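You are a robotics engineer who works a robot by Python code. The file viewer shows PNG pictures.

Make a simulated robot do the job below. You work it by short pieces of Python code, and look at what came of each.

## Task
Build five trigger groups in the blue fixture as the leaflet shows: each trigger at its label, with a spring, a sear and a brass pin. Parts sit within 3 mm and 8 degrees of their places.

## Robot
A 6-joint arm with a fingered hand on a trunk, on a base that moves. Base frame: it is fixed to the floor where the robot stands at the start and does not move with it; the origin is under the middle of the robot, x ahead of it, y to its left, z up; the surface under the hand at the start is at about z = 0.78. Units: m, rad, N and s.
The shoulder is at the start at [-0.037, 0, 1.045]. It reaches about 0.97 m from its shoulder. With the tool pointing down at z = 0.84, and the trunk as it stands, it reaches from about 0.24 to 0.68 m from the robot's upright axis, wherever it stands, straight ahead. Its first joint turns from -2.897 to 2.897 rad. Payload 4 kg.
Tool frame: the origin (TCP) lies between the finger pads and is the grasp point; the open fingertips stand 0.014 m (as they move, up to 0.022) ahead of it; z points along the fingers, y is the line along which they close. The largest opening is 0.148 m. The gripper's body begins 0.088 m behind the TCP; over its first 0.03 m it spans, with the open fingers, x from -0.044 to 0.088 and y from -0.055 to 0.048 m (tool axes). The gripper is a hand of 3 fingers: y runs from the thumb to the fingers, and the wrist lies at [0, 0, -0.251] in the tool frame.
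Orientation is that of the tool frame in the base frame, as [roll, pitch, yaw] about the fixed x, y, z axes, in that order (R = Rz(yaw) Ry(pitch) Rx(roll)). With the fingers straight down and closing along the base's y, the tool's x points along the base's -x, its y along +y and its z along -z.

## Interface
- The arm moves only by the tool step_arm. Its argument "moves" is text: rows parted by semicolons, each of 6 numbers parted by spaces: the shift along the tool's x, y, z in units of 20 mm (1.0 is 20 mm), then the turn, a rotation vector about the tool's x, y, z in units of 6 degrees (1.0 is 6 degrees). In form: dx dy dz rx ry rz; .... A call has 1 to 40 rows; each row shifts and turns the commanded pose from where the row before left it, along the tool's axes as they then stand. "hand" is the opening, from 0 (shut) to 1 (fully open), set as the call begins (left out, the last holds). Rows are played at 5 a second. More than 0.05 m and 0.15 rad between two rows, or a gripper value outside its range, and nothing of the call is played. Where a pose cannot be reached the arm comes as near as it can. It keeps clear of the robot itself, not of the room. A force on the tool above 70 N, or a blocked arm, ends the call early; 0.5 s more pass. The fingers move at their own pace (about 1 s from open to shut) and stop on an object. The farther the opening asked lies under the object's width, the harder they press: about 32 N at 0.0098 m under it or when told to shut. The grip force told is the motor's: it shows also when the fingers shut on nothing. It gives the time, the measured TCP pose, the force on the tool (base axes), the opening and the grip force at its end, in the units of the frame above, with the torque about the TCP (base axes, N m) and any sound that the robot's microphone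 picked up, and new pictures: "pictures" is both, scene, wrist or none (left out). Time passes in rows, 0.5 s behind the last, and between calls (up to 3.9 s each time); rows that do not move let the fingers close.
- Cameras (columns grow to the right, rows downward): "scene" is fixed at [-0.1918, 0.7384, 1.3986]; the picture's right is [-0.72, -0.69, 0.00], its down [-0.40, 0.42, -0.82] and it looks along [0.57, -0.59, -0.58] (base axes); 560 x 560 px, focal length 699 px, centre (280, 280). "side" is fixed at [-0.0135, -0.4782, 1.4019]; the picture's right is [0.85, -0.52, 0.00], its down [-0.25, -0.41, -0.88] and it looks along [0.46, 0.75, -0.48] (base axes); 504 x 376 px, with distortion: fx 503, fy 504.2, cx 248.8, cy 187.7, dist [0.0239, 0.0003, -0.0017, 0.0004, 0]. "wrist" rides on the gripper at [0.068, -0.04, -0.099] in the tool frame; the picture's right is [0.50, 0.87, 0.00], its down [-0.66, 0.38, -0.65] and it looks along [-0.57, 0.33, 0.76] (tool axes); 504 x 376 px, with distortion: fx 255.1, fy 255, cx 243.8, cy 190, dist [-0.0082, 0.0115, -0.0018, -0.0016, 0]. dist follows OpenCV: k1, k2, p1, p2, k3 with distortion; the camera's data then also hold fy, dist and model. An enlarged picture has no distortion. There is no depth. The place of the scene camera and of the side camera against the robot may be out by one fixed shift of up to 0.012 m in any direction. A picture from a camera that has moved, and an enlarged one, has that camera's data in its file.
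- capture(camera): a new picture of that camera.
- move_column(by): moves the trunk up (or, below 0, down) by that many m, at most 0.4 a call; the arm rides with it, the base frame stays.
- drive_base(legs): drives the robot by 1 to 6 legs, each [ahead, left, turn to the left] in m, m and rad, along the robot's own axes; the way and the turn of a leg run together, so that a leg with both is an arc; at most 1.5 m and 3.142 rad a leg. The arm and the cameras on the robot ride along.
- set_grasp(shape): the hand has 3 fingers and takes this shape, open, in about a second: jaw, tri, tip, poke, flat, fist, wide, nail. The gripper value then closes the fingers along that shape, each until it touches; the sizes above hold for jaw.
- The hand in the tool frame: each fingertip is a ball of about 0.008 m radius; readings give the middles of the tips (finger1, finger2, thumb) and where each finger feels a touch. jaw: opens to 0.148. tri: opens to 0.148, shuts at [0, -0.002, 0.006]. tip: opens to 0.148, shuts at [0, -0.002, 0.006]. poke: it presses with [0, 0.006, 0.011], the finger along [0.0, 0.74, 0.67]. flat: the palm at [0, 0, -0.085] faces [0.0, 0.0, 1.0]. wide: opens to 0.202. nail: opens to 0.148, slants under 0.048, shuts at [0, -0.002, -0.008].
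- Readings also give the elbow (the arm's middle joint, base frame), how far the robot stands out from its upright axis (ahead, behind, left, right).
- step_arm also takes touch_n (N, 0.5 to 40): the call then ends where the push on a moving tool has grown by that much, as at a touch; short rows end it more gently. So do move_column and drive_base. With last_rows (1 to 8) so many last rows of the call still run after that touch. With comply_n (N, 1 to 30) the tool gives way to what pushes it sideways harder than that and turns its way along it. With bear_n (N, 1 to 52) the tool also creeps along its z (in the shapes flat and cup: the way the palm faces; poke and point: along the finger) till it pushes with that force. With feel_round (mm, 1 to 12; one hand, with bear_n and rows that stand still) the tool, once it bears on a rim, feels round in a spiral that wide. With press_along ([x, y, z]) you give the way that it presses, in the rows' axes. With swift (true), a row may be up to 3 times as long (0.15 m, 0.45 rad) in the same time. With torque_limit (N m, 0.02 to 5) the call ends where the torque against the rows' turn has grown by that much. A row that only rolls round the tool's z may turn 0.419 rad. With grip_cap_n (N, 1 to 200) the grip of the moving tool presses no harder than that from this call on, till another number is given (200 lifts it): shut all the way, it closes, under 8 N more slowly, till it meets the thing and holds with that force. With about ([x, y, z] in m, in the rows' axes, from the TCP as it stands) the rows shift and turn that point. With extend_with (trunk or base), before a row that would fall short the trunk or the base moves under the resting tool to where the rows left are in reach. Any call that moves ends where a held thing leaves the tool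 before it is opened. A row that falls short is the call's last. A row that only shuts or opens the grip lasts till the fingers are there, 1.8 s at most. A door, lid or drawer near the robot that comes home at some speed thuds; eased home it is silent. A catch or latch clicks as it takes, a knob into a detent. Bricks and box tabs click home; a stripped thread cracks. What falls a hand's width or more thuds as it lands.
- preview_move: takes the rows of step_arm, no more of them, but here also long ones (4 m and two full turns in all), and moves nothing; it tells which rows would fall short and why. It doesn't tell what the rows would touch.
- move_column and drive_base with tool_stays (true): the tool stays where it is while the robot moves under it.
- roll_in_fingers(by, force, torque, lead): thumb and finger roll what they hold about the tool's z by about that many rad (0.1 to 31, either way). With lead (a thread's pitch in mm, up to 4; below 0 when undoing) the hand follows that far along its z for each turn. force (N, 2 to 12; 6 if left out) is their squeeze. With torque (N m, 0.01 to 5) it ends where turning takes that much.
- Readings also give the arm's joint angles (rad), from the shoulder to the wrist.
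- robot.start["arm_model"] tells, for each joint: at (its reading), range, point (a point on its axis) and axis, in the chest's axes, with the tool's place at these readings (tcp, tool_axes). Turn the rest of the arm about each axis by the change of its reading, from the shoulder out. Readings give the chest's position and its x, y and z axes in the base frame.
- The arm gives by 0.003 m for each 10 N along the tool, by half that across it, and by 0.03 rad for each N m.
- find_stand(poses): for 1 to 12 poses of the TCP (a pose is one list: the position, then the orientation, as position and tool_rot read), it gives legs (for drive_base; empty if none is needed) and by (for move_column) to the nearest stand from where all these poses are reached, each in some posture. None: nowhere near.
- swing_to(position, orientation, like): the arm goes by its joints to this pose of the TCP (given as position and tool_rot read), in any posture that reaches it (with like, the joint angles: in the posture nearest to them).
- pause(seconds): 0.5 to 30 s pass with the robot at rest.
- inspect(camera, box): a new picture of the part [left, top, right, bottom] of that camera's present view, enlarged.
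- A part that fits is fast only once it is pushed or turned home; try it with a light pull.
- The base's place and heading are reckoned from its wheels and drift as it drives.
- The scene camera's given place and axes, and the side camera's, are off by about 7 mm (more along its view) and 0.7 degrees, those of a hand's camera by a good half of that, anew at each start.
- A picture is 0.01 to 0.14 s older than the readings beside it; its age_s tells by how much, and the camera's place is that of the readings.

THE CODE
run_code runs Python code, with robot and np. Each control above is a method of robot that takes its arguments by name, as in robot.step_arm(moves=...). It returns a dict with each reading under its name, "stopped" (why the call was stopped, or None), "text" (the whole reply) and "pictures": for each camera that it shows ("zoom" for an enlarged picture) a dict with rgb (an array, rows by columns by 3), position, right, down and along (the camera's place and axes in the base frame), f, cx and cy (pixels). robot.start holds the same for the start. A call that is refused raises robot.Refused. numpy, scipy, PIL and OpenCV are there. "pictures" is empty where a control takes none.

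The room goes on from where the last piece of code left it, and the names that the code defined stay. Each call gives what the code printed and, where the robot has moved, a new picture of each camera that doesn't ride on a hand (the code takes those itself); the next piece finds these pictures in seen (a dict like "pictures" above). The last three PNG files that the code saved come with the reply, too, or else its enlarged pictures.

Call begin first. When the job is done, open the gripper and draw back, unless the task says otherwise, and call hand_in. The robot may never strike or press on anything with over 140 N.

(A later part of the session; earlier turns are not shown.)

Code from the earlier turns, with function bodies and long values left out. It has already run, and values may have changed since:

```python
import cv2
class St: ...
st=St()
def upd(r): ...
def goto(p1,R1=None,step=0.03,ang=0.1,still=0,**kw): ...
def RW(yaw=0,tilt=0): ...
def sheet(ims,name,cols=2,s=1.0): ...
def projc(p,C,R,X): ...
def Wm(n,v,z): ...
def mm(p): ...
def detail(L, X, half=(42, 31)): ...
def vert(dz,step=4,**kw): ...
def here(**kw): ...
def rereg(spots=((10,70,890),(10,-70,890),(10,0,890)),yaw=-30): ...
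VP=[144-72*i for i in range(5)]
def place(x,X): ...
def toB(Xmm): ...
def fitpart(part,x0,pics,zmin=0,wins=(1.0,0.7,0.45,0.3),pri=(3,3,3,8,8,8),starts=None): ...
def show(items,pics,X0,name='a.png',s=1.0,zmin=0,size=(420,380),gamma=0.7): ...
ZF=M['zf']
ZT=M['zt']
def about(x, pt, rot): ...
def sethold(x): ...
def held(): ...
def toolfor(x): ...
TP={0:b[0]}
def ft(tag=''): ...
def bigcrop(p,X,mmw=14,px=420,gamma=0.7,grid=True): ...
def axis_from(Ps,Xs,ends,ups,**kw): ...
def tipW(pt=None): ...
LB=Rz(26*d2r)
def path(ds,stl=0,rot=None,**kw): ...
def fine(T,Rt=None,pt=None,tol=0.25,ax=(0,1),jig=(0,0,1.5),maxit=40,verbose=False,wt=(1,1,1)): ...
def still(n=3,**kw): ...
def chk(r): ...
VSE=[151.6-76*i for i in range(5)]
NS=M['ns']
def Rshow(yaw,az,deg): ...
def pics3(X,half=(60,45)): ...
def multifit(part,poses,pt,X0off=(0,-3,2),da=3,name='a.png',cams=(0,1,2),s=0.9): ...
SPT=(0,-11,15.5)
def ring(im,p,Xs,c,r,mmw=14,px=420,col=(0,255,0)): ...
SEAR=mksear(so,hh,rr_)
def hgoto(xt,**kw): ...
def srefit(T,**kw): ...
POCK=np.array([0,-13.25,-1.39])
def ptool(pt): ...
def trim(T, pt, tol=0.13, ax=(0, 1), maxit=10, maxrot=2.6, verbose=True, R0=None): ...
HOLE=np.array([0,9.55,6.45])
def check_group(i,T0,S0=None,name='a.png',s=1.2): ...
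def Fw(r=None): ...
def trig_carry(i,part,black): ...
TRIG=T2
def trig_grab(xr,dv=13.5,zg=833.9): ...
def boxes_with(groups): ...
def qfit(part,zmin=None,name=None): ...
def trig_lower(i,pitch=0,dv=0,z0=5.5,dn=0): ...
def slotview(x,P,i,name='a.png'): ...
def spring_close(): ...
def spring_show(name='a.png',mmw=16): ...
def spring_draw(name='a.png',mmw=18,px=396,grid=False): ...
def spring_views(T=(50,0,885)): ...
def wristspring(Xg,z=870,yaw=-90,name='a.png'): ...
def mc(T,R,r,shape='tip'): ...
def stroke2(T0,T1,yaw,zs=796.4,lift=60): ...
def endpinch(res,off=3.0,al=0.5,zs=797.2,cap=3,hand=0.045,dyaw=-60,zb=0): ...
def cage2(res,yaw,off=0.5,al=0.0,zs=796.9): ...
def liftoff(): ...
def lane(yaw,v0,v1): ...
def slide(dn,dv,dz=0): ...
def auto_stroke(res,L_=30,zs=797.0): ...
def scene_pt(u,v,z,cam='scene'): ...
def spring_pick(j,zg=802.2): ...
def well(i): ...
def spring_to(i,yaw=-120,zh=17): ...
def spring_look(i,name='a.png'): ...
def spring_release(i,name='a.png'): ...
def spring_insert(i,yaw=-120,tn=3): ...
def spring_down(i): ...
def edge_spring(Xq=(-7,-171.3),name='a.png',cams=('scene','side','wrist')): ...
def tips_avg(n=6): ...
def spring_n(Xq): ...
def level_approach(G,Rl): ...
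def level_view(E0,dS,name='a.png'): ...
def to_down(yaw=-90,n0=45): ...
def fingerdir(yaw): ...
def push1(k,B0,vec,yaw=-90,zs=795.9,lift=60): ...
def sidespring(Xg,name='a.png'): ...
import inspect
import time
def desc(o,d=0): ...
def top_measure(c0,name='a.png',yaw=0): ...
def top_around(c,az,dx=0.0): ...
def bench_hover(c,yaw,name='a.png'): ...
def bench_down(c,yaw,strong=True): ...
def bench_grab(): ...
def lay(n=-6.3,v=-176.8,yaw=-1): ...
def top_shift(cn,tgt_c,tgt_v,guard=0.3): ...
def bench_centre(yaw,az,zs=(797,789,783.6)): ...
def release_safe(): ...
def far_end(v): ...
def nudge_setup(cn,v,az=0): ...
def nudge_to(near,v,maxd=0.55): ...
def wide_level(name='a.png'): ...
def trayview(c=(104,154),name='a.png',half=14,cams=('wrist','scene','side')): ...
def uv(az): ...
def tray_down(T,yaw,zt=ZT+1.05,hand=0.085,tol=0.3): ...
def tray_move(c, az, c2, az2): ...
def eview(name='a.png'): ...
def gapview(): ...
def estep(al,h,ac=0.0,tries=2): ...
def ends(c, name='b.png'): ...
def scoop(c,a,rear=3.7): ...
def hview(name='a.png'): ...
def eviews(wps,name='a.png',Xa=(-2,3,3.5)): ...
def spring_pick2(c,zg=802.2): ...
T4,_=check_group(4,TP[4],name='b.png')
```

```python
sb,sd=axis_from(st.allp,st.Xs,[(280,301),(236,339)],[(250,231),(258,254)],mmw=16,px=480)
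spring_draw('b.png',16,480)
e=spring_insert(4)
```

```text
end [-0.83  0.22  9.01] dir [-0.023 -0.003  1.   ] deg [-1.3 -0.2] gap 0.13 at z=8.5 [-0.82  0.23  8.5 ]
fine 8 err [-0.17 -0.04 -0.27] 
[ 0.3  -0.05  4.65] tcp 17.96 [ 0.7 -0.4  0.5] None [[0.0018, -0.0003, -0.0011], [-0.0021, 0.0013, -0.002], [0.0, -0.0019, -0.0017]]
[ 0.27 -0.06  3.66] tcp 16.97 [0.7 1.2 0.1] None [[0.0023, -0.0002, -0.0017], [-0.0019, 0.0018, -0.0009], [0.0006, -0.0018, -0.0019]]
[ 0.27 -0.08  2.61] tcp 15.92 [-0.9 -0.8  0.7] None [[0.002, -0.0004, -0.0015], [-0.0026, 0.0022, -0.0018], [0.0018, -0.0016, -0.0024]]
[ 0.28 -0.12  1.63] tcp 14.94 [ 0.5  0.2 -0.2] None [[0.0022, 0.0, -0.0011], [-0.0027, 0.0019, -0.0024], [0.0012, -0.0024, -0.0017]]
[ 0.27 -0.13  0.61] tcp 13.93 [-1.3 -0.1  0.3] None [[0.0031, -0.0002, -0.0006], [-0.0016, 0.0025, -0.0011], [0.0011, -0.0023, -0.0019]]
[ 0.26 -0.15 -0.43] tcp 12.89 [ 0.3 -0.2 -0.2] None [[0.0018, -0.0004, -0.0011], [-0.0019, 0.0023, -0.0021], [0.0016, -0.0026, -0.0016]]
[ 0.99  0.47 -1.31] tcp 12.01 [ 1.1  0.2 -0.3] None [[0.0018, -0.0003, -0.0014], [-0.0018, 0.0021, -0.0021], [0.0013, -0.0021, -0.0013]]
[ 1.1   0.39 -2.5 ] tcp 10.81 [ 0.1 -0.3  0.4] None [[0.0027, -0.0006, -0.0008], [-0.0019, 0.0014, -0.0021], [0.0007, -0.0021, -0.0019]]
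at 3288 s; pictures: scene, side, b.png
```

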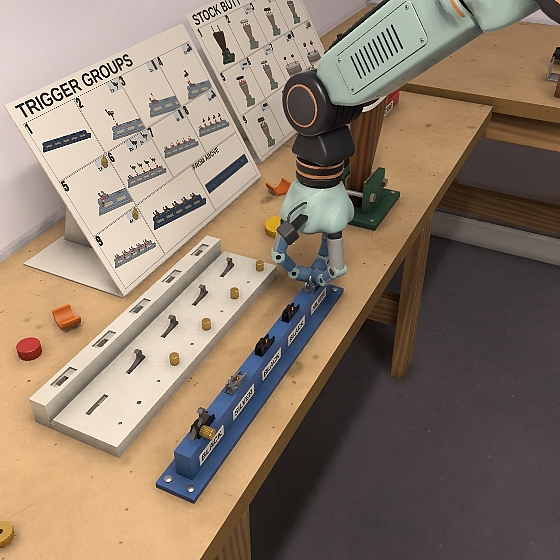

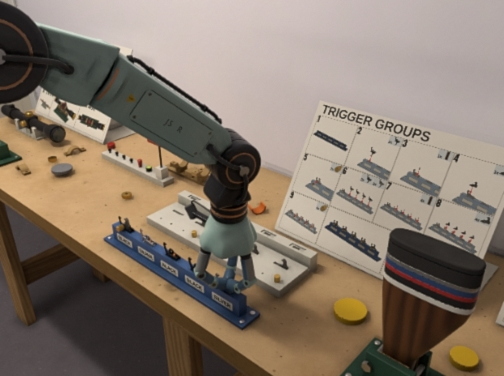

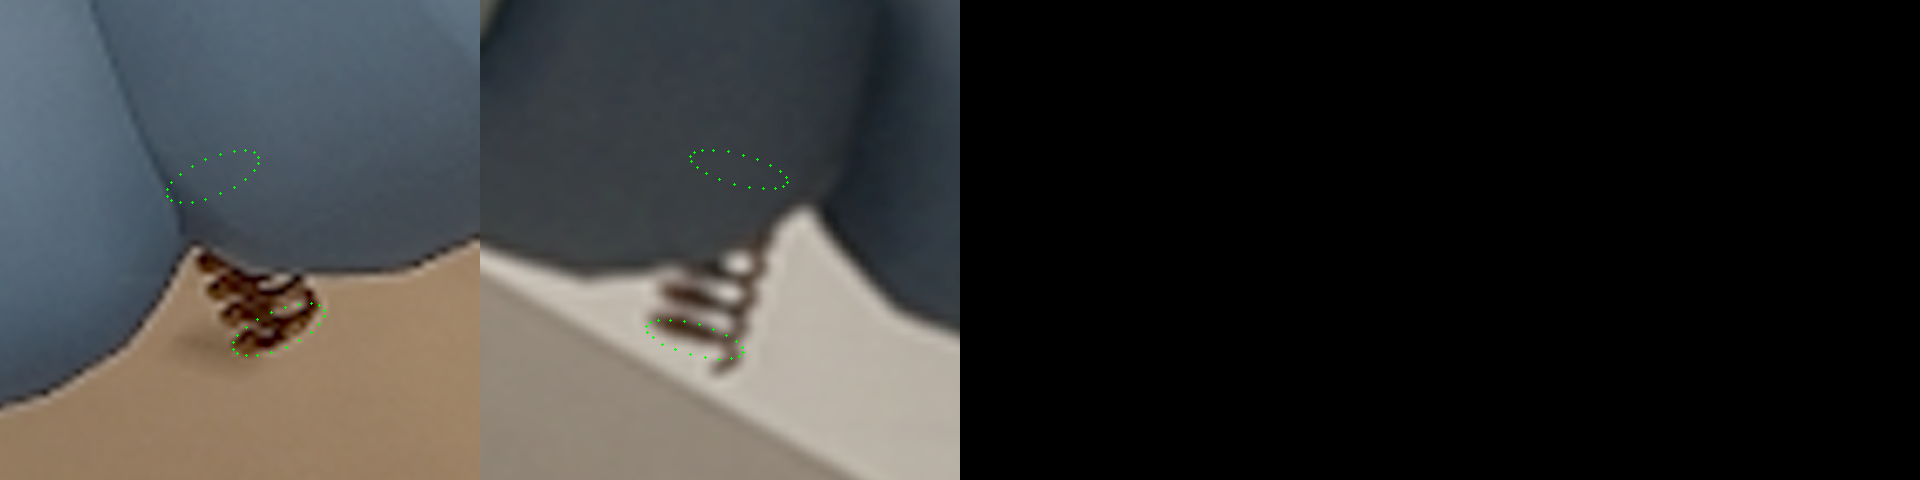

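```python
w=well(4)
for k in range(3):
    e=tipW(sb)-w
    if np.abs(e[:2]).max()<0.55: break
    path([-LB[:,0]*(0.8 if k==0 else 0.5)],stl=2,comply_n=None);here();print((tipW(sb)-w).round(2),Fw())
spring_release(4)
```

```text
[ 0.23 -0.11 -2.48] [-0.5 -0.  -0.1]
 r [ 8.1 10.3 10.3] z [-8.2 -7.7 -8.5] w 0.0031 gf 0.1 F [-0.2, -0.4, -0.4] touch None
None None
at 3294 s; pictures: scene, side, a.png
```

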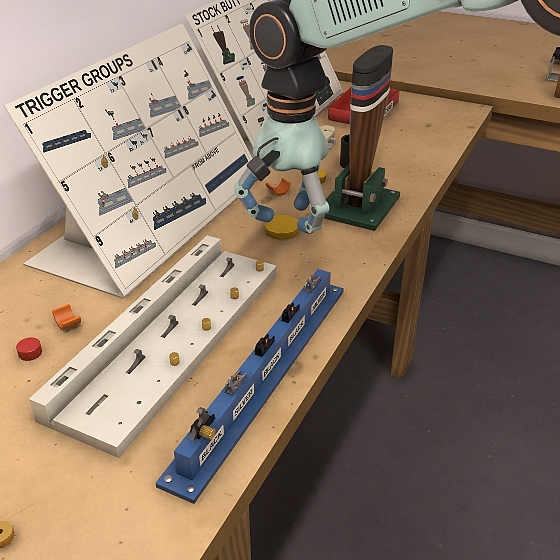

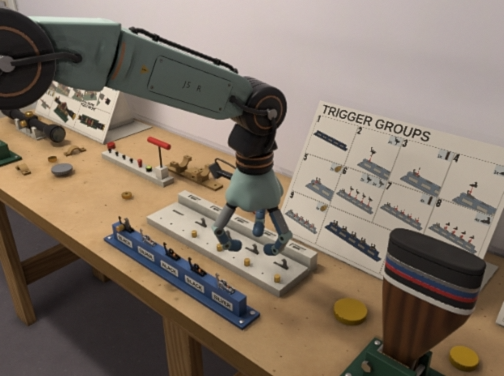

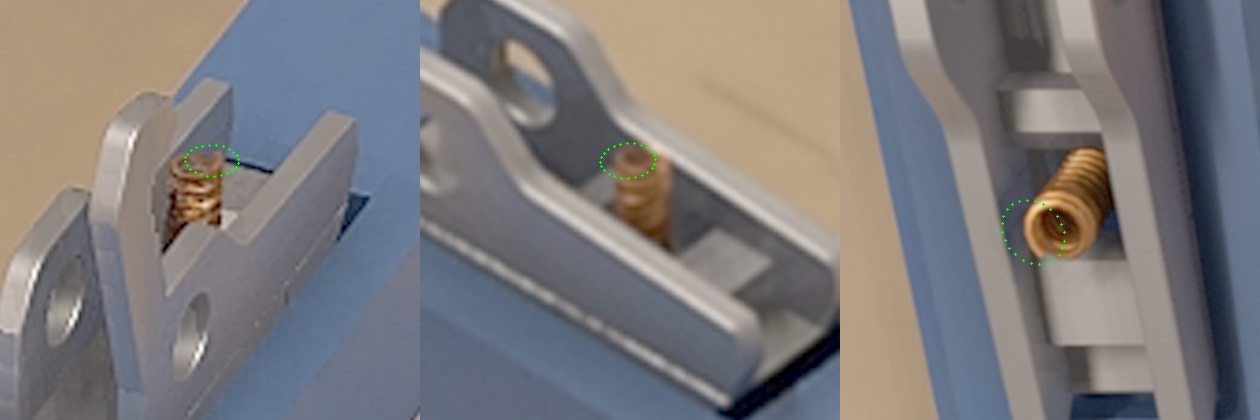

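```python
chk(goto(Wm(-50,0,950),RW(-30),step=0.025,ang=0.1));upd(robot.set_grasp(shape='tip'));still(4,hand=0.5)
r=upd(robot.drive_base(legs=[[0.09,0,0]]));print(r['stopped'],r['robot x, y, heading'])
rereg(spots=((10,50,895),(10,-70,895),(10,0,895)))
print('SPT',SPT,'NS',NS,'VSE',VSE,'POCK',POCK,'HOLE',HOLE)
```

```text
None [-0.1394, 0.1484, 0.309]
321 0.91 [ 0.67 -1.15 -0.91] [-1.6 -0.2 -1.1]
311 0.95 [-0.66  0.83  2.03] [ 2.   0.3 -0.7]
329 0.88 [ 0.13  0.39 -0.4 ] [-1.4 -0.4  0.6]
yaw -0.000751989861333075 t [-0.00032163  0.00088713  0.00005291]
SPT (0, -11, 15.5) NS 143.11333389936158 VSE [151.6, 75.6, -0.4000000000000057, -76.4, -152.4] POCK [  0.   -13.25  -1.39] HOLE [0.   9.55 6.45]
at 3306 s; pictures: scene, side, 14437_zoom.png, 14438_zoom.png, 14439_zoom.png
```

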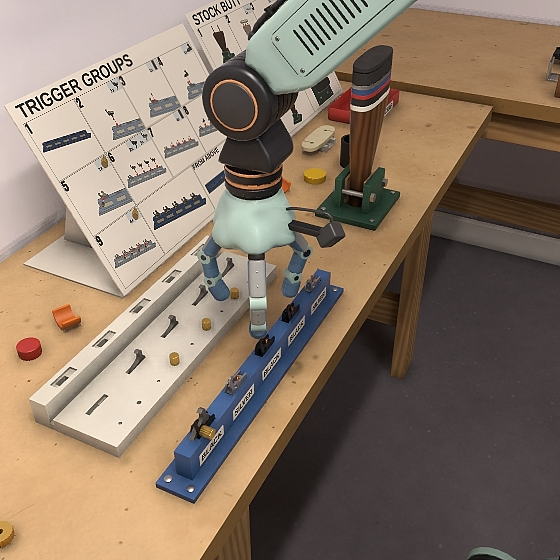

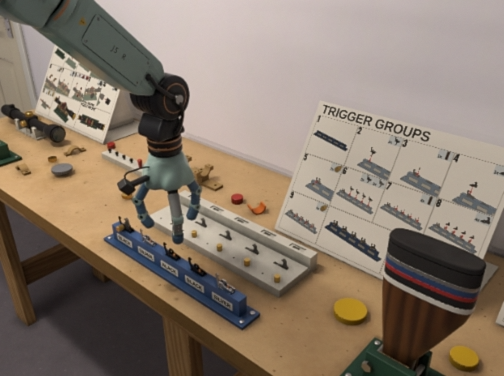

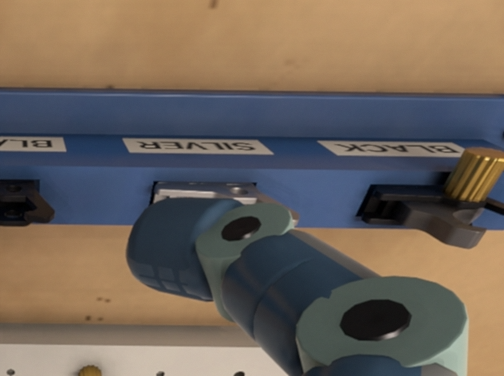

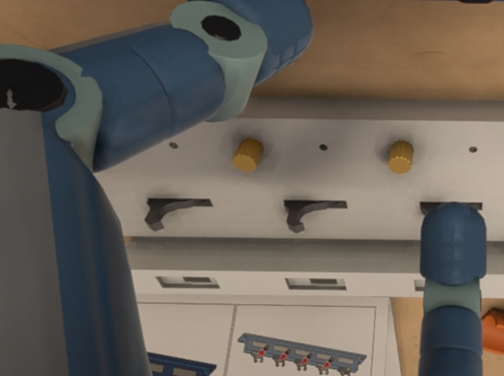

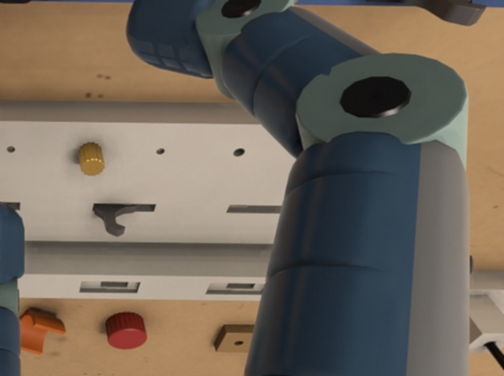

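```python
def spring_fit(Ps,c0,name=None):
    c=np.array(c0,float);ims=[]
    for it in range(2):
        A=[];b_=[];info=[]
        for p in Ps:
            d=c-mm(p['C']);dh=d[:2]/np.linalg.norm(d[:2]);l=np.array([-dh[1],dh[0],0]);g=np.arange(-3.2,3.2,0.04);zz=np.arange(-2.2,-0.1,0.05)
            X=c+g[None,:,None]*l+zz[:,None,None]*np.array([0,0,1.]);q=projc(p,p['C'],p['R'],toB(X.reshape(-1,3))).astype(np.float32).reshape(len(zz),len(g),2)
            im=cv2.remap(p['rgb'],q[...,0],q[...,1],cv2.INTER_LINEAR).astype(float)
            k=(im[...,0]-im[...,2])/(im[...,0]+im[...,2]+25);pr=np.percentile(k,75,axis=0);hi=np.median(pr[np.abs(g)<1]);m=len(g)//2
            ed=[]
            for s_ in (-1,1):
                seg=pr[m::s_] if s_>0 else pr[m::-1];lo=seg[55:].min();th=(hi+lo)/2;j=np.where(seg[15:]<th)[0]
                ed.append(s_*(15+j[0])*0.04 if len(j) and hi-lo>0.12 else np.nan)
            wd=ed[1]-ed[0];info.append((p['cam'],round((ed[0]+ed[1])/2,2),round(wd,2)))
            if 3.0<wd<3.9: w=1.0 if p['cam']=='wrist' else 0.6;A.append(l[:2]*w);b_.append((ed[0]+ed[1])/2*w)
        if len(A)>=2 and np.linalg.svd(np.array(A))[1][-1]>0.3: c[:2]+=np.linalg.lstsq(np.array(A),np.array(b_),rcond=None)[0]
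        else: print('few views')
    print('spring top',(c-c0).round(2),info)
    if name: sheet([ring(ring(bigcrop(p,c,12,300,gamma=0.6,grid=False),p,c,c,1.65,12,300),p,c,c-[0,0,2],1.65,12,300,(255,255,0)) for p in Ps],name,4)
    return c
STOP={}
def survey(i,name):
    T,_=check_group(i,TP[i],name=None);TP[i]=T;Ps=list(st.P);top=place(T,np.array([0,-3.3,9.5]))
    goto(Wm(0,VP[i]-55,875),RW(-120),ang=0.14,step=0.025,still=2);here();Ps.append(detail(st.L,top,(40,30)))
    STOP[i]=spring_fit(Ps,top,name)
t0=time.time();survey(1,'a.png');survey(2,'b.png');print(time.time()-t0)
```

```text
trigger rel [-0.04 -0.53  0.2  -0.57 -0.29 -0.94]
spring top [ 0.38 -0.14  0.  ] [('scene', np.float64(-0.06), np.float64(3.48)), ('side', np.float64(-0.06), np.float64(3.48)), ('wrist', np.float64(0.04), np.float64(3.52)), ('wrist', np.float64(-0.02), np.float64(3.72))]
trigger rel [ 0.13 -1.5   0.17 -0.61  0.19 -0.71]
spring top [-0.03 -0.28  0.  ] [('scene', np.float64(0.0), np.float64(3.76)), ('side', np.float64(0.12), np.float64(4.24)), ('wrist', np.float64(0.0), np.float64(3.76)), ('wrist', np.float64(-0.14), np.float64(3.96))]
74.50469446182251
at 3320 s; pictures: scene, side, a.png, b.png
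```

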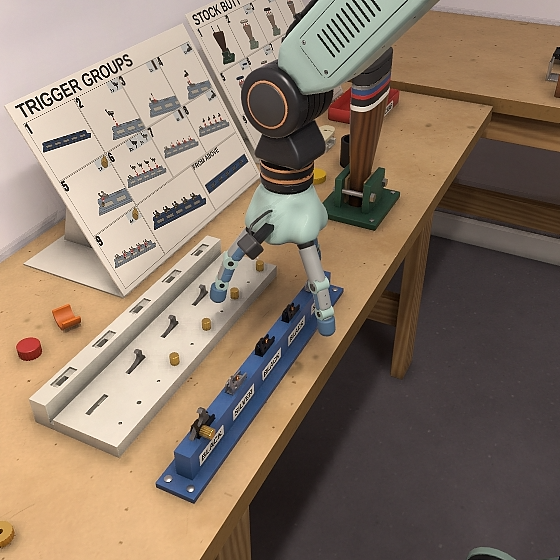

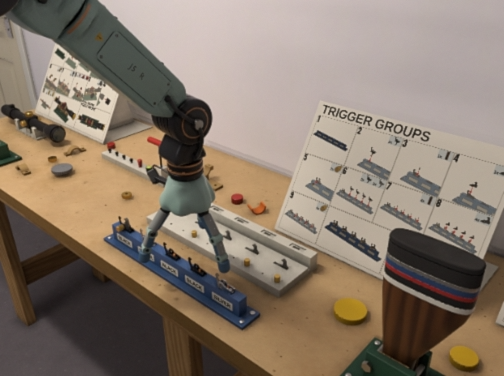

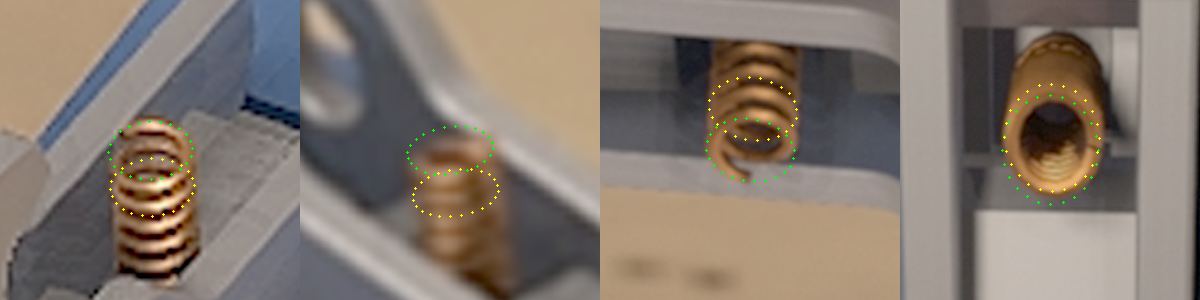

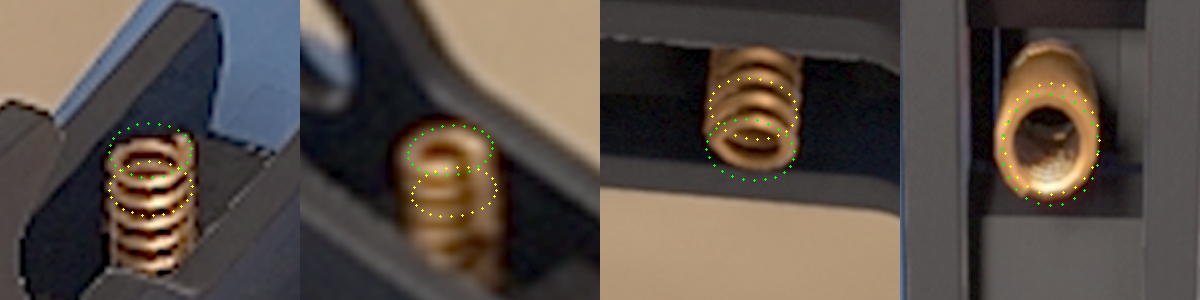

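```python
src=inspect.getsource(spring_fit).replace('3.0<wd<3.9','3.0<wd<4.35');exec(src)
STOP[2][0]-=0.12
survey(3,'b.png');survey(4,'c.png')
def sear_hover(i,name='a.png'):
    x0=np.array([NS,VSE[i]+0.2,793.5,0,0,0.])
    chk(goto(Wm(120,VSE[i]-12.3,900),RW(0),step=0.025,ang=0.12,hand=0.2));chk(goto(Wm(NS,VSE[i]-12.3,862),RW(0),step=0.012,still=2));here()
    P=pics3(x0[:3]+[0,-5,10]);b=fitpart(SEAR,x0,P,ZT+0.3,starts=[about(x0,(0,0,0),r_)-x0 for r_ in [(0,0,0),(3,0,0),(-3,0,0),(0,3,0),(0,-3,0)]],pri=(0.6,1,1,4,4,2))
    print('sear rel',(b[0]-x0).round(2),round(b[1]),b[2]);show([(SEAR,b[0])],P,x0[:3]+[0,-5,10],name,1.2,zmin=ZT);return b[0]
xs=sear_hover(1)
```

```text
trigger rel [-0.43 -1.18  0.05 -0.24  0.2   0.17]
spring top [-0.37  0.    0.  ] [('scene', np.float64(-0.04), np.float64(3.76)), ('side', np.float64(-0.14), np.float64(4.28)), ('wrist', np.float64(0.04), np.float64(3.76)), ('wrist', np.float64(-0.06), np.float64(3.96))]
trigger rel [ 0.08 -0.38  0.38 -0.63 -0.2   0.13]
spring top [ 0.42 -0.11  0.  ] [('scene', np.float64(0.04), np.float64(3.28)), ('side', np.float64(-0.1), np.float64(3.56)), ('wrist', np.float64(0.0), np.float64(3.44)), ('wrist', np.float64(-0.04), np.float64(3.76))]
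sear rel [-0.   -0.19  0.1  -0.36  0.03 -0.07] 254 [100, 63, 177]
at 3341 s; pictures: scene, side, b.png, c.png, a.png
```

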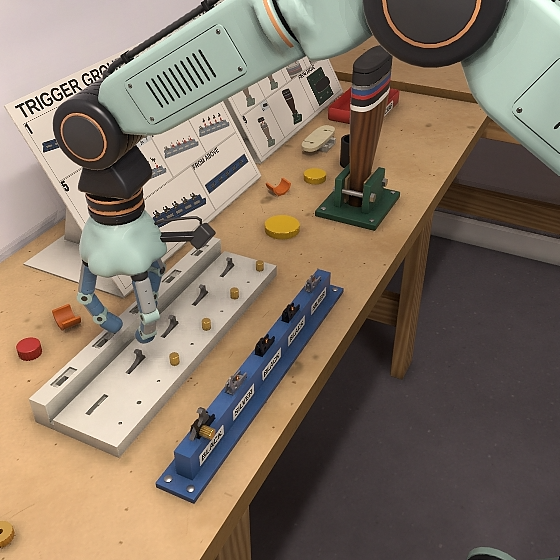

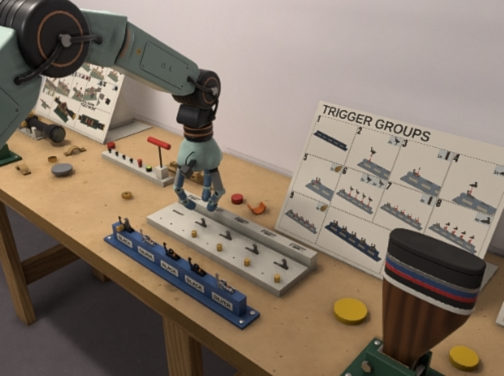

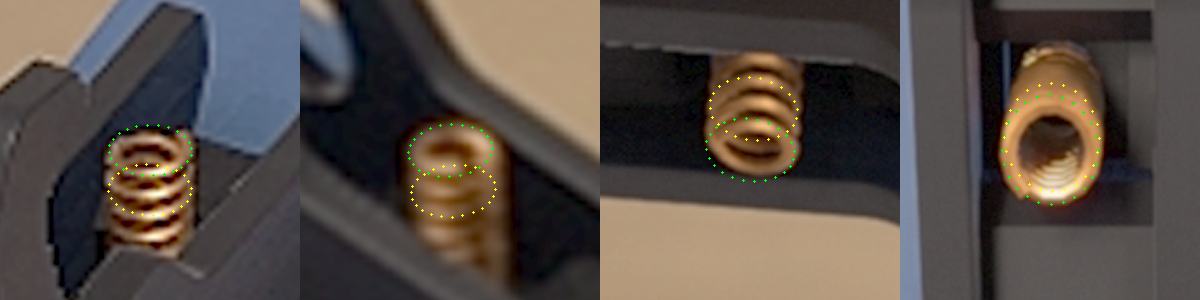

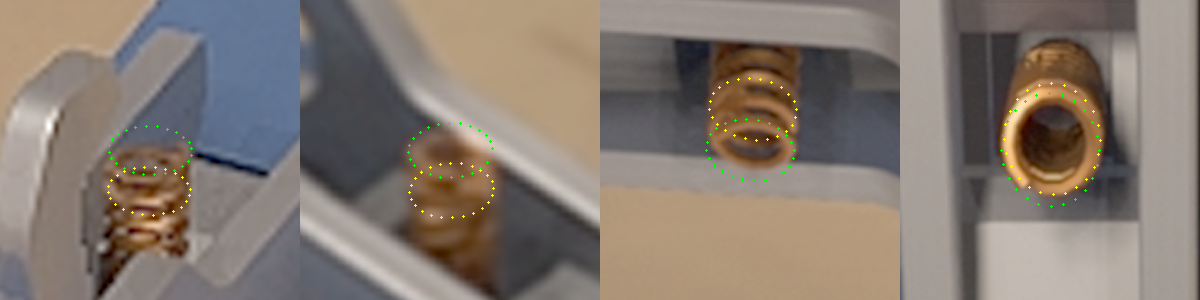

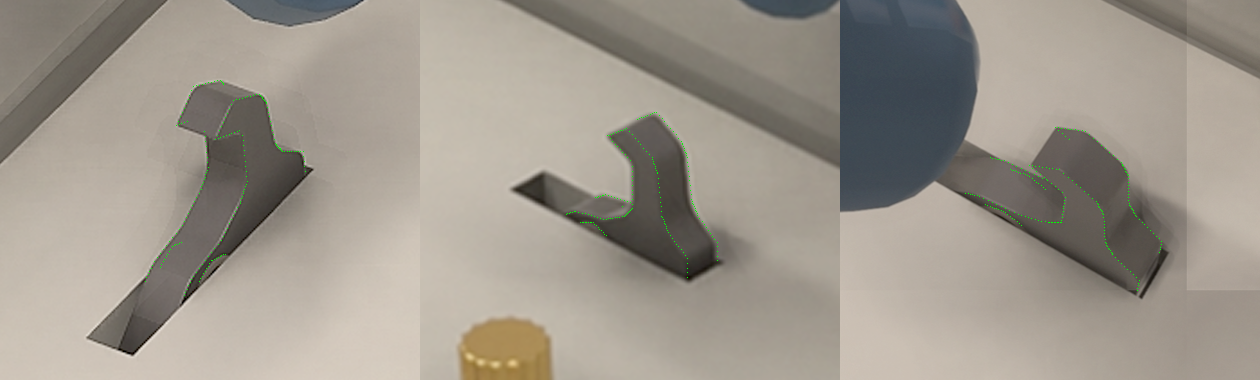

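```python
def sear_grab(xs):
    T=np.array([xs[0],xs[1]-12.35,816.0]);still(3,hand=0.11)
    chk(goto(Wm(*T[:2],838),RW(0),step=0.006,touch_n=4,still=1));x=fine(T+[0,0,12],RW(0),None,0.3,ax=(0,1),maxit=15)
    r=chk(vert(round(T[2]-x[2])+1,step=2,touch_n=3,stl=2));x=here()
    for k in range(3):
        if x[2]>T[2]+0.5 and not r['stopped']: r=vert(-0.7,touch_n=3,stl=2);x=here()
    print('at',(x-T).round(2),r['stopped'],r.get('touch'))
    if r['stopped'] or np.abs(x-T).max()>0.9: return False
    sethold(xs);still(10,hand=0.0,grip_cap_n=3);ft()
    r=chk(vert(12,step=1.5,touch_n=4,stl=1));print(r['stopped']);r=chk(vert(36,step=4,stl=2));ft();here();return True
if sear_grab(xs):
    xs=multifit(SEAR,[((45,40,885),Rshow(-55,125,15)),((45,40,885),Rshow(45,-125,15)),((40,50,878),RW(0))],SPT);ft()
```

```text
fine 10 err [-0.04 -0.19  0.5 ] [3.5 4.7 2. ]
at [-0.54  0.07  0.  ] None None
 r [10.9  9.1  8.2] z [4.7 5.9 5.6] w 0.0042 gf 2.8 F [0.2, 0.2, 0.9] touch [[4.3, 4.0, 5.5], [-1.6, 2.9, 6.2], [0.2, -2.8, 4.8]]
None
 r [10.9  9.8  8.2] z [4.7 6.3 5.6] w 0.0042 gf 3.4 F [0.9, -0.6, -0.3] touch [[4.9, 4.6, 4.9], [-2.6, 3.7, 6.4], [-0.3, -2.3, 6.1]]
pred [ 40.85  62.68 854.92  -0.59  -0.29   0.  ] fit [ 38.41  62.41 855.69  -0.94   1.21   4.53] 425 [100, 1, 79, 211, 94, 89, 100, 43, 83]
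 r [10.9  9.2  8.2] z [4.7 6.2 5.6] w 0.0042 gf 2.7 F [0.0, -0.5, 0.1] touch [[4.0, 4.0, 5.1], [-1.5, 3.4, 5.6], [-0.4, -2.1, 5.2]]
at 3377 s; pictures: scene, side, a.png
```

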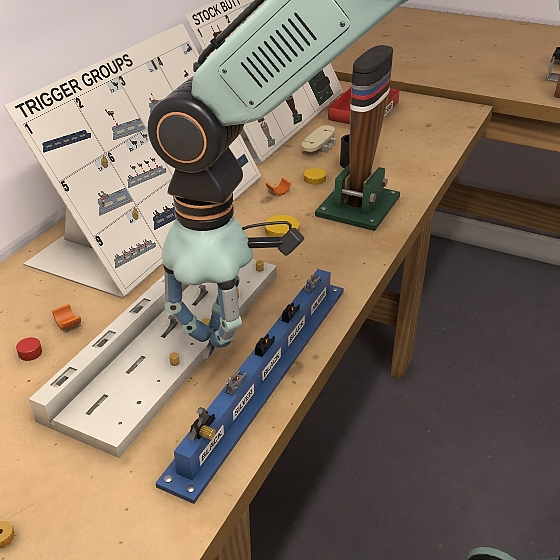

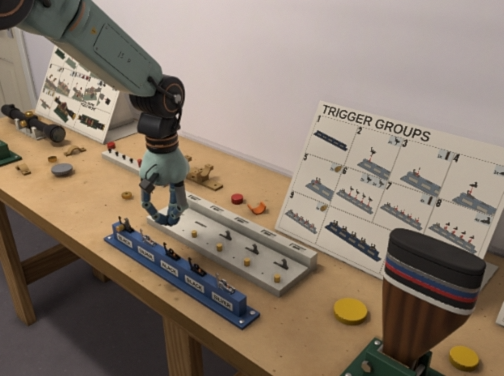

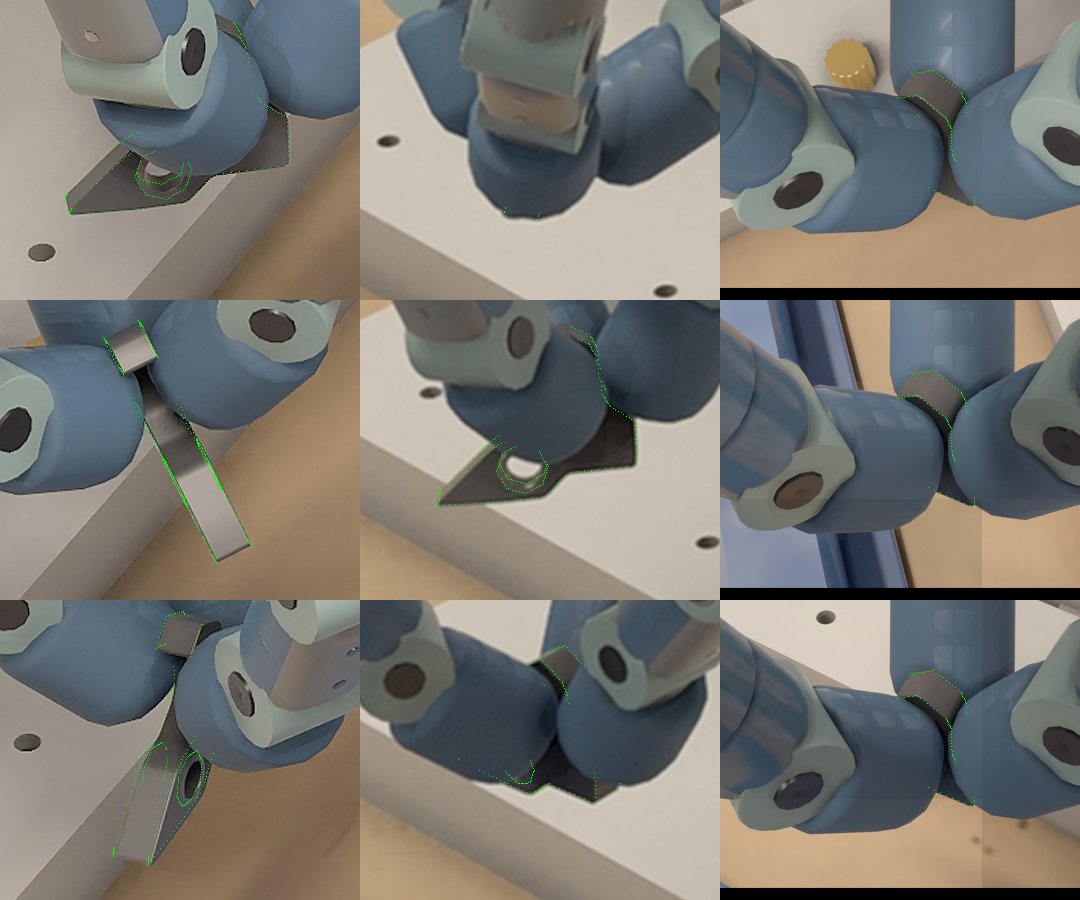

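```python
def sear_target(i,z,dn=0.0,onspring=True):
    T=TP[i];x=np.r_[place(T,HOLE),T[3:]]
    if onspring:
        pk=place(x,POCK);d=STOP[i][:2]-pk[:2];x[0]+=0.6*d[0];x[1]+=d[1]
    x[0]+=dn;x[2]=ZF+z;return x
def sview(i,xs,name='a.png',s=1.2):
    show([(TRIG,TP[i]),(SEAR,xs)],st.P,place(xs,np.array([0,-3,0.])),name,s,zmin=ZF)
def sear_above(i,name='a.png'):
    hgoto(sear_target(i,42,1.5),step=0.008,ang=0.05,still=1);xs=srefit(TP[i])
    hgoto(sear_target(i,34,1.5),step=0.003,ang=0.03,still=1);here();e=sear_target(i,34,1.5)-held();print('err',e.round(2))
    if np.abs(e[:2]).max()>0.6: path([(e[0],e[1],0)],stl=2);here();print('err',(sear_target(i,34,1.5)-held()).round(2))
    r=chk(vert(-14,step=2,touch_n=3,stl=2));print(r['stopped']);xs=srefit(TP[i]);ft();sview(i,xs,name);return xs
xs=sear_above(1)
```

```text
pred [  1.91  81.79 864.67  -0.62   0.04  -1.09] fit [  1.51  81.56 864.64  -1.51   0.71  -0.57] 204 [129, 39, 100] hole-rel [ 1.42  0.47 35.66] pocket [  1.36  68.43 863.58]
err [ 0.2  -0.08  2.21  0.38  0.11 -0.03]
None
pred [  1.34  81.34 840.88  -0.94  -0.41  -0.91] fit [  1.25  81.45 841.1   -0.71  -0.48  -0.65] 174 [110, 36, 101] hole-rel [ 1.16  0.36 12.13] pocket [  1.11  68.33 839.86]
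 r [10.9  9.2  8.2] z [4.7 6.2 5.6] w 0.0042 gf 2.4 F [0.2, -0.8, 0.6] touch [[4.1, 3.8, 4.9], [-2.5, 2.5, 6.1], [-0.5, -1.8, 5.6]]
at 3382 s; pictures: scene, side, a.png
```

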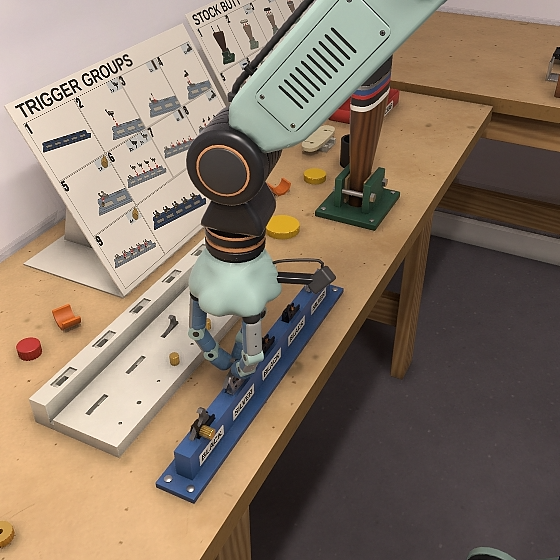

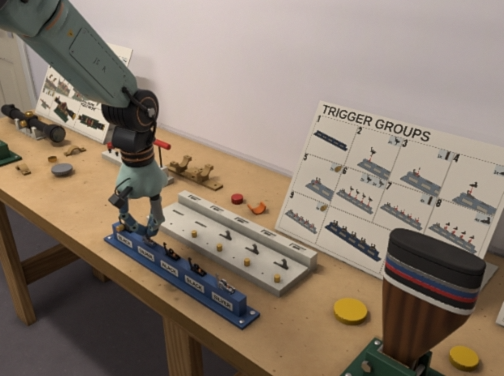

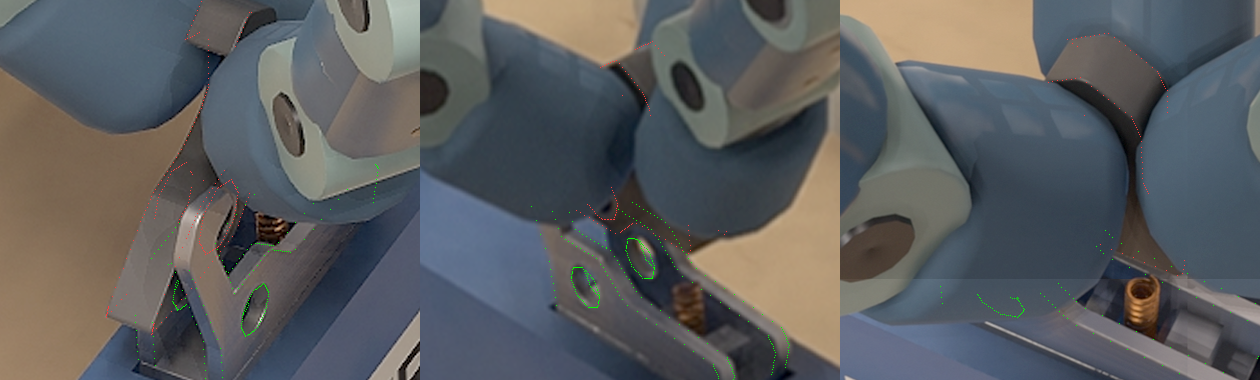

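```python
def pk_target(i,f=0.6):
    x=sear_target(i,12,0,False);pk=place(x,POCK);d=STOP[i][:2]-pk[:2];return np.array([pk[0]+f*d[0],pk[1]+d[1],0])
def sear_err(i):
    x=held();T=TP[i];return 'hole',(x[:3]-place(T,HOLE)).round(2),'pocket-spring',(place(x,POCK)-STOP[i]).round(2),'rot',(x[3:]-T[3:]).round(1)
def sear_trim(i,f=0.6,tol=0.14):
    pt=ptool(POCK);P=pk_target(i,f);P[2]=tipW(pt)[2];R0=toolfor(sear_target(i,12))[1]
    return trim(P,pt,tol=tol,R0=R0,verbose=False)
def sear_down(i,zh,f=0.6,tol=0.3,retrim=True,tn=2.5):
    for k in range(24):
        x=held()
        if x[2]<ZF+zh+0.5: break
        r=chk(vert(-1,stl=1,touch_n=tn));here();F=Fw();print(*sear_err(i),F,'STOP' if r['stopped'] else '')
        if r['stopped'] or F[2]>2.2: return False
        e=(pk_target(i,f)-place(held(),POCK))[:2]
        if retrim and np.linalg.norm(e)>tol: sear_trim(i,f);print('  trimmed',*sear_err(i))
    return True
sear_trim(1);print(*sear_err(1))
ok=sear_down(1,12.3);xs=srefit(TP[1]);print(*sear_err(1));sview(1,xs,s=1.5)
```

```text
hole [ 0.23  0.36 12.22] pocket-spring [-0.06  0.06  7.7 ] rot [0.4 0.1 0.3]
hole [ 0.15  0.34 11.12] pocket-spring [-0.14  0.04  6.61] rot [0.3 0.  0.3] [0.4 0.7 1.1] 
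hole [0.1  0.3  9.96] pocket-spring [-0.19 -0.    5.45] rot [0.3 0.  0.3] [ 0.  -0.3 -0.2] 
hole [0.09 0.26 8.77] pocket-spring [-0.2  -0.04  4.26] rot [0.3 0.  0.3] [-0.1 -0.2  0.4] 
hole [-0.02  0.27  7.72] pocket-spring [-0.3  -0.03  3.21] rot [0.3 0.  0.3] [ 0.1 -0.9  0.6] 
hole [-0.05  0.28  6.64] pocket-spring [-0.34 -0.02  2.13] rot [0.3 0.  0.3] [ 0.3 -0.1  0.1] 
hole [0.66 0.66 5.52] pocket-spring [0.36 0.36 1.02] rot [0.3 0.  0.3] [ 0.1  0.3 -0.5] 
  trimmed hole [0.17 0.19 5.64] pocket-spring [-0.2  -0.12  1.31] rot [-0.4  0.3 -0. ]
pred [  0.27  81.28 834.6   -1.01  -0.02  -0.98] fit [  0.14  81.06 834.44  -1.4    0.57  -1.34] 161 [102, 24, 110] hole-rel [ 0.05 -0.02  5.46] pocket [ -0.18  67.94 833.36]
hole [ 0.05 -0.02  5.46] pocket-spring [-0.42 -0.34  1.22] rot [-0.8  0.9 -0.4]
at 3390 s; pictures: scene, side, a.png
```

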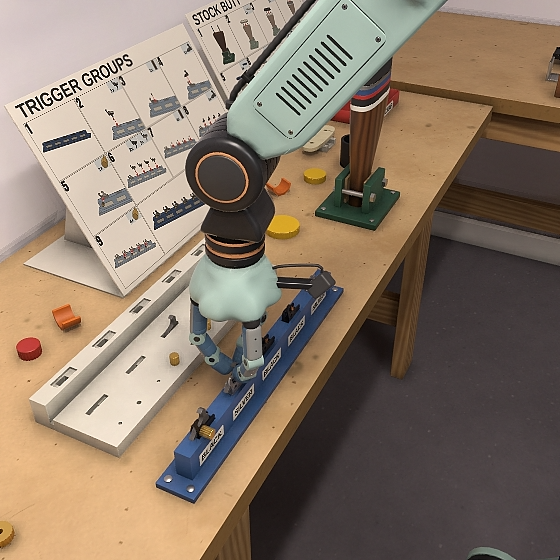

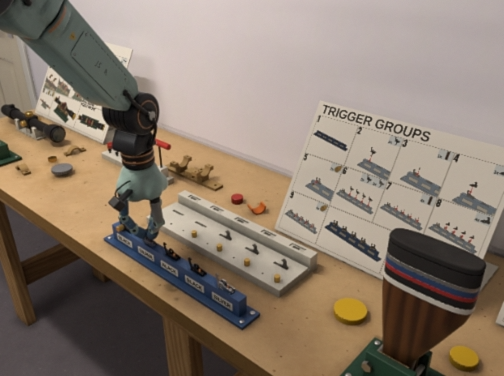

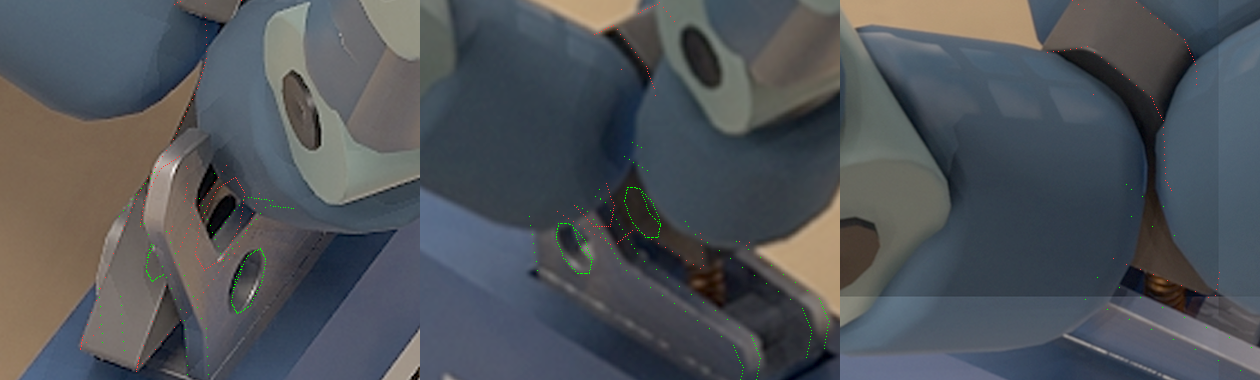

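```python
import inspect
here();print(*sear_err(1));sear_trim(1,0.8);print(*sear_err(1));ft()
ok=sear_down(1,9.2,f=0.8);print(ok)
xs=srefit(TP[1]);print(*sear_err(1));sview(1,xs)
```

```text
hole [ 0.05 -0.02  5.47] pocket-spring [-0.42 -0.34  1.23] rot [-0.8  0.9 -0.4]
trim: not converged
hole [0.58 0.13 5.66] pocket-spring [ 0.13 -0.18  1.3 ] rot [-0.3 -0.1 -0.4]
 r [10.9  9.2  8.2] z [4.7 6.2 5.6] w 0.0042 gf 2.8 F [-0.6, -0.9, -1.0] touch [[3.8, 4.1, 5.2], [-2.6, 3.6, 5.7], [0.4, -1.3, 4.7]]
hole [0.65 0.14 4.42] pocket-spring [ 0.2  -0.17  0.06] rot [-0.3 -0.  -0.4] [-0.8  0.5  0.6] 
trim: not converged
  trimmed hole [0.39 0.26 4.6 ] pocket-spring [-0.06 -0.05  0.17] rot [-0.  -0.6 -0.4]
hole [0.28 0.07 4.73] pocket-spring [-0.17 -0.24  0.29] rot [-0.  -0.5 -0.4] [ 0.   0.4 -0.1] 
hole [0.44 0.42 2.81] pocket-spring [-0.01  0.12 -1.62] rot [-0.  -0.5 -0.5] [0.5 0.5 0.5] 
True
pred [  0.54  81.51 831.78  -0.61  -0.78  -1.39] fit [  0.47  81.41 831.59  -1.32  -0.6   -1.07] 146 [85, 21, 110] hole-rel [0.39 0.32 2.62] pocket [  0.24  68.28 830.49]
hole [0.39 0.32 2.62] pocket-spring [ 0.    0.   -1.64] rot [-0.8 -0.3 -0.1]
at 3403 s; pictures: scene, side, a.png
```

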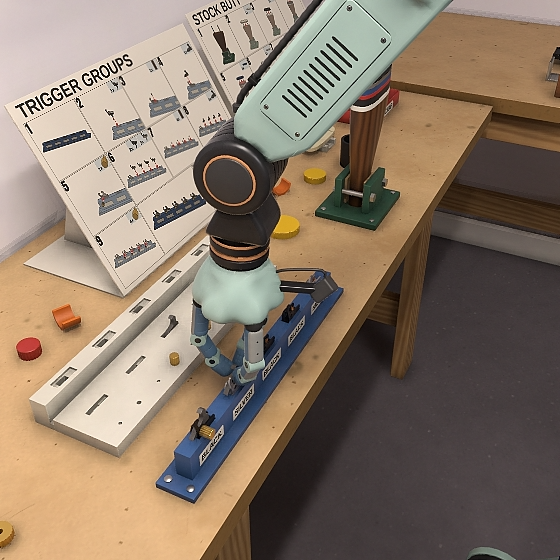

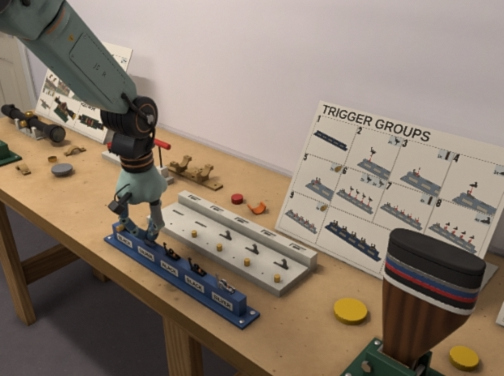

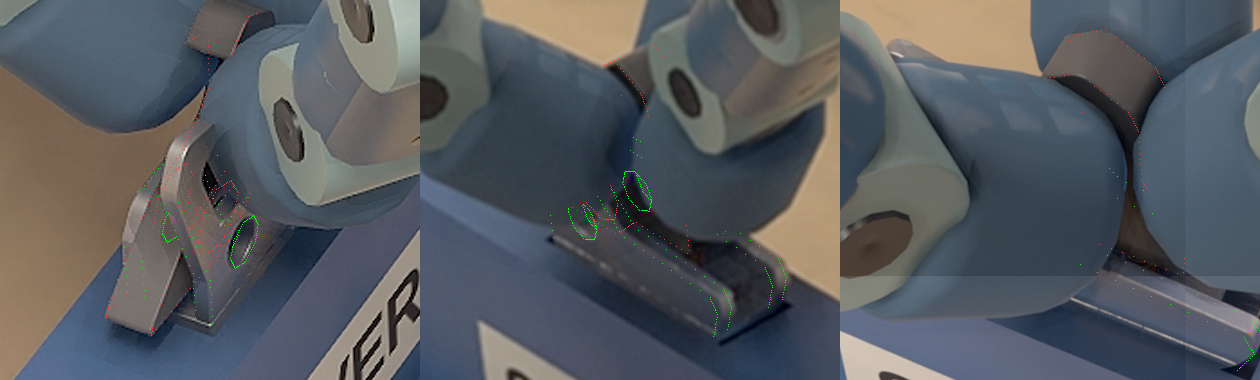

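```python
def sear_seat(i,zrel=-0.1,tn=2.5):
    for k in range(8):
        H=place(TP[i],HOLE);x=held();e=H-x[:3]
        if x[2]-H[2]<zrel+0.5: break
        if np.linalg.norm(e[:2])>0.3:
            pt=ptool(np.zeros(3));T=H.copy();T[2]=x[2];trim(T,pt,tol=0.2,R0=toolfor(sear_target(i,12))[1],verbose=False,maxit=5);print('  trimmed',*sear_err(i))
        r=chk(vert(-1,stl=1,touch_n=tn));here();F=Fw();print(*sear_err(i),F,'STOP' if r['stopped'] else '')
        if r['stopped'] or F[2]>2.0: return False
    return True
print(sear_seat(1));xs=srefit(TP[1]);print(*sear_err(1));ft();sview(1,xs)
```

```text
trimmed hole [ 0.07 -0.12  2.15] pocket-spring [-0.2  -0.46 -1.92] rot [-1.6  0.1  0.4]
hole [ 0.01 -0.16  1.03] pocket-spring [-0.27 -0.5  -3.04] rot [-1.6  0.1  0.4] [ 0.3 -0.2 -0.6] 
hole [0.49 0.12 0.45] pocket-spring [ 0.22 -0.22 -3.63] rot [-1.6  0.1  0.4] [ 0.5  0.2 -1.1] 
trim: not converged
  trimmed hole [-0.06 -0.08  0.39] pocket-spring [-0.37 -0.4  -3.89] rot [-0.7 -0.6  0.2]
hole [-0.06  0.02 -0.49] pocket-spring [-0.37 -0.3  -4.78] rot [-0.6 -0.5  0.2] [-0.3 -0.2 -0.1] 
True
pred [  0.07  81.11 828.43  -1.2   -0.85  -0.78] fit [ -0.05  81.24 828.76  -1.52  -1.14   0.59] 144 [85, 14, 90] hole-rel [-0.13  0.15 -0.22] pocket [  0.11  68.11 827.71]
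hole [-0.13  0.15 -0.22] pocket-spring [-0.12 -0.17 -4.43] rot [-1.  -0.9  1.5]
 r [10.9  9.2  8.2] z [4.7 6.2 5.6] w 0.0043 gf 3.0 F [-0.2, -0.3, -0.1] touch [[4.0, 3.8, 4.6], [-2.2, 3.0, 5.7], [0.0, -1.7, 5.2]]
at 3409 s; pictures: scene, side, a.png
```

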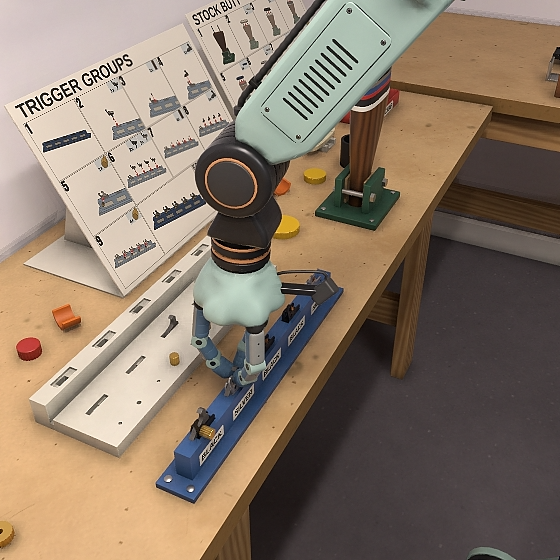

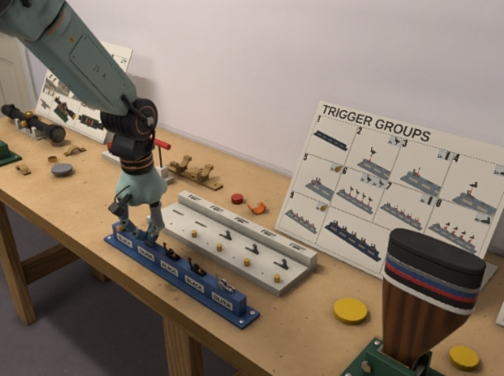

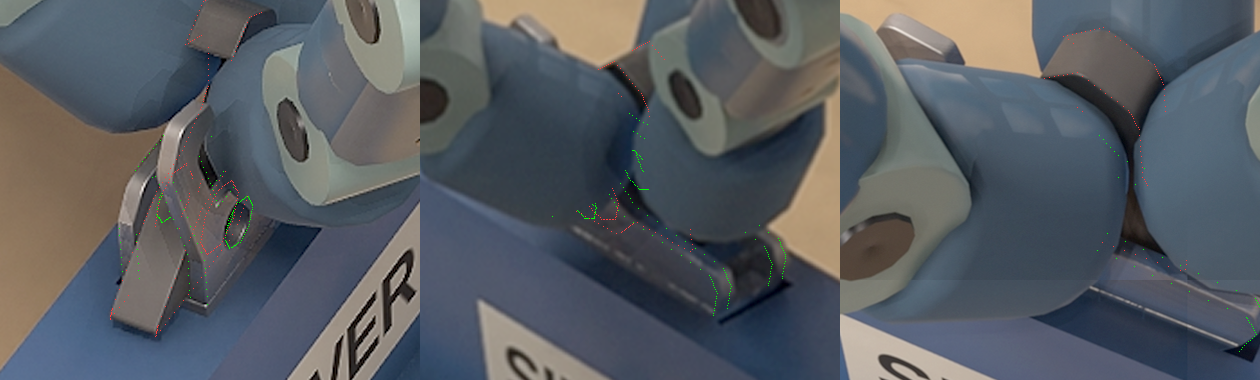

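```python
def sear_release(i):
    S0=held().copy()
    still(6,hand=0.06);still(4,hand=0.09);ft()
    r=chk(vert(10,step=1.5,touch_n=3,stl=1));print(r['stopped']);
    if r['stopped']: return None
    r=chk(vert(36,step=5,stl=1));here()
    return check_group(i,TP[i],S0)
SP=globals().get('SP',{})
res=sear_release(1)
```

```text
r [14.8 15.4 14.1] z [5.8 6.3 5. ] w 0.0138 gf 0.1 F [-0.6, 0.0, 0.6] touch None
None
trigger rel [ 0.33 -0.18  0.12 -0.47 -0.03 -0.48]
sear hole rel [-0.3  -0.67 -0.59] [-2.79 -0.32  1.77]
at 3420 s; pictures: scene, side, a.png
```

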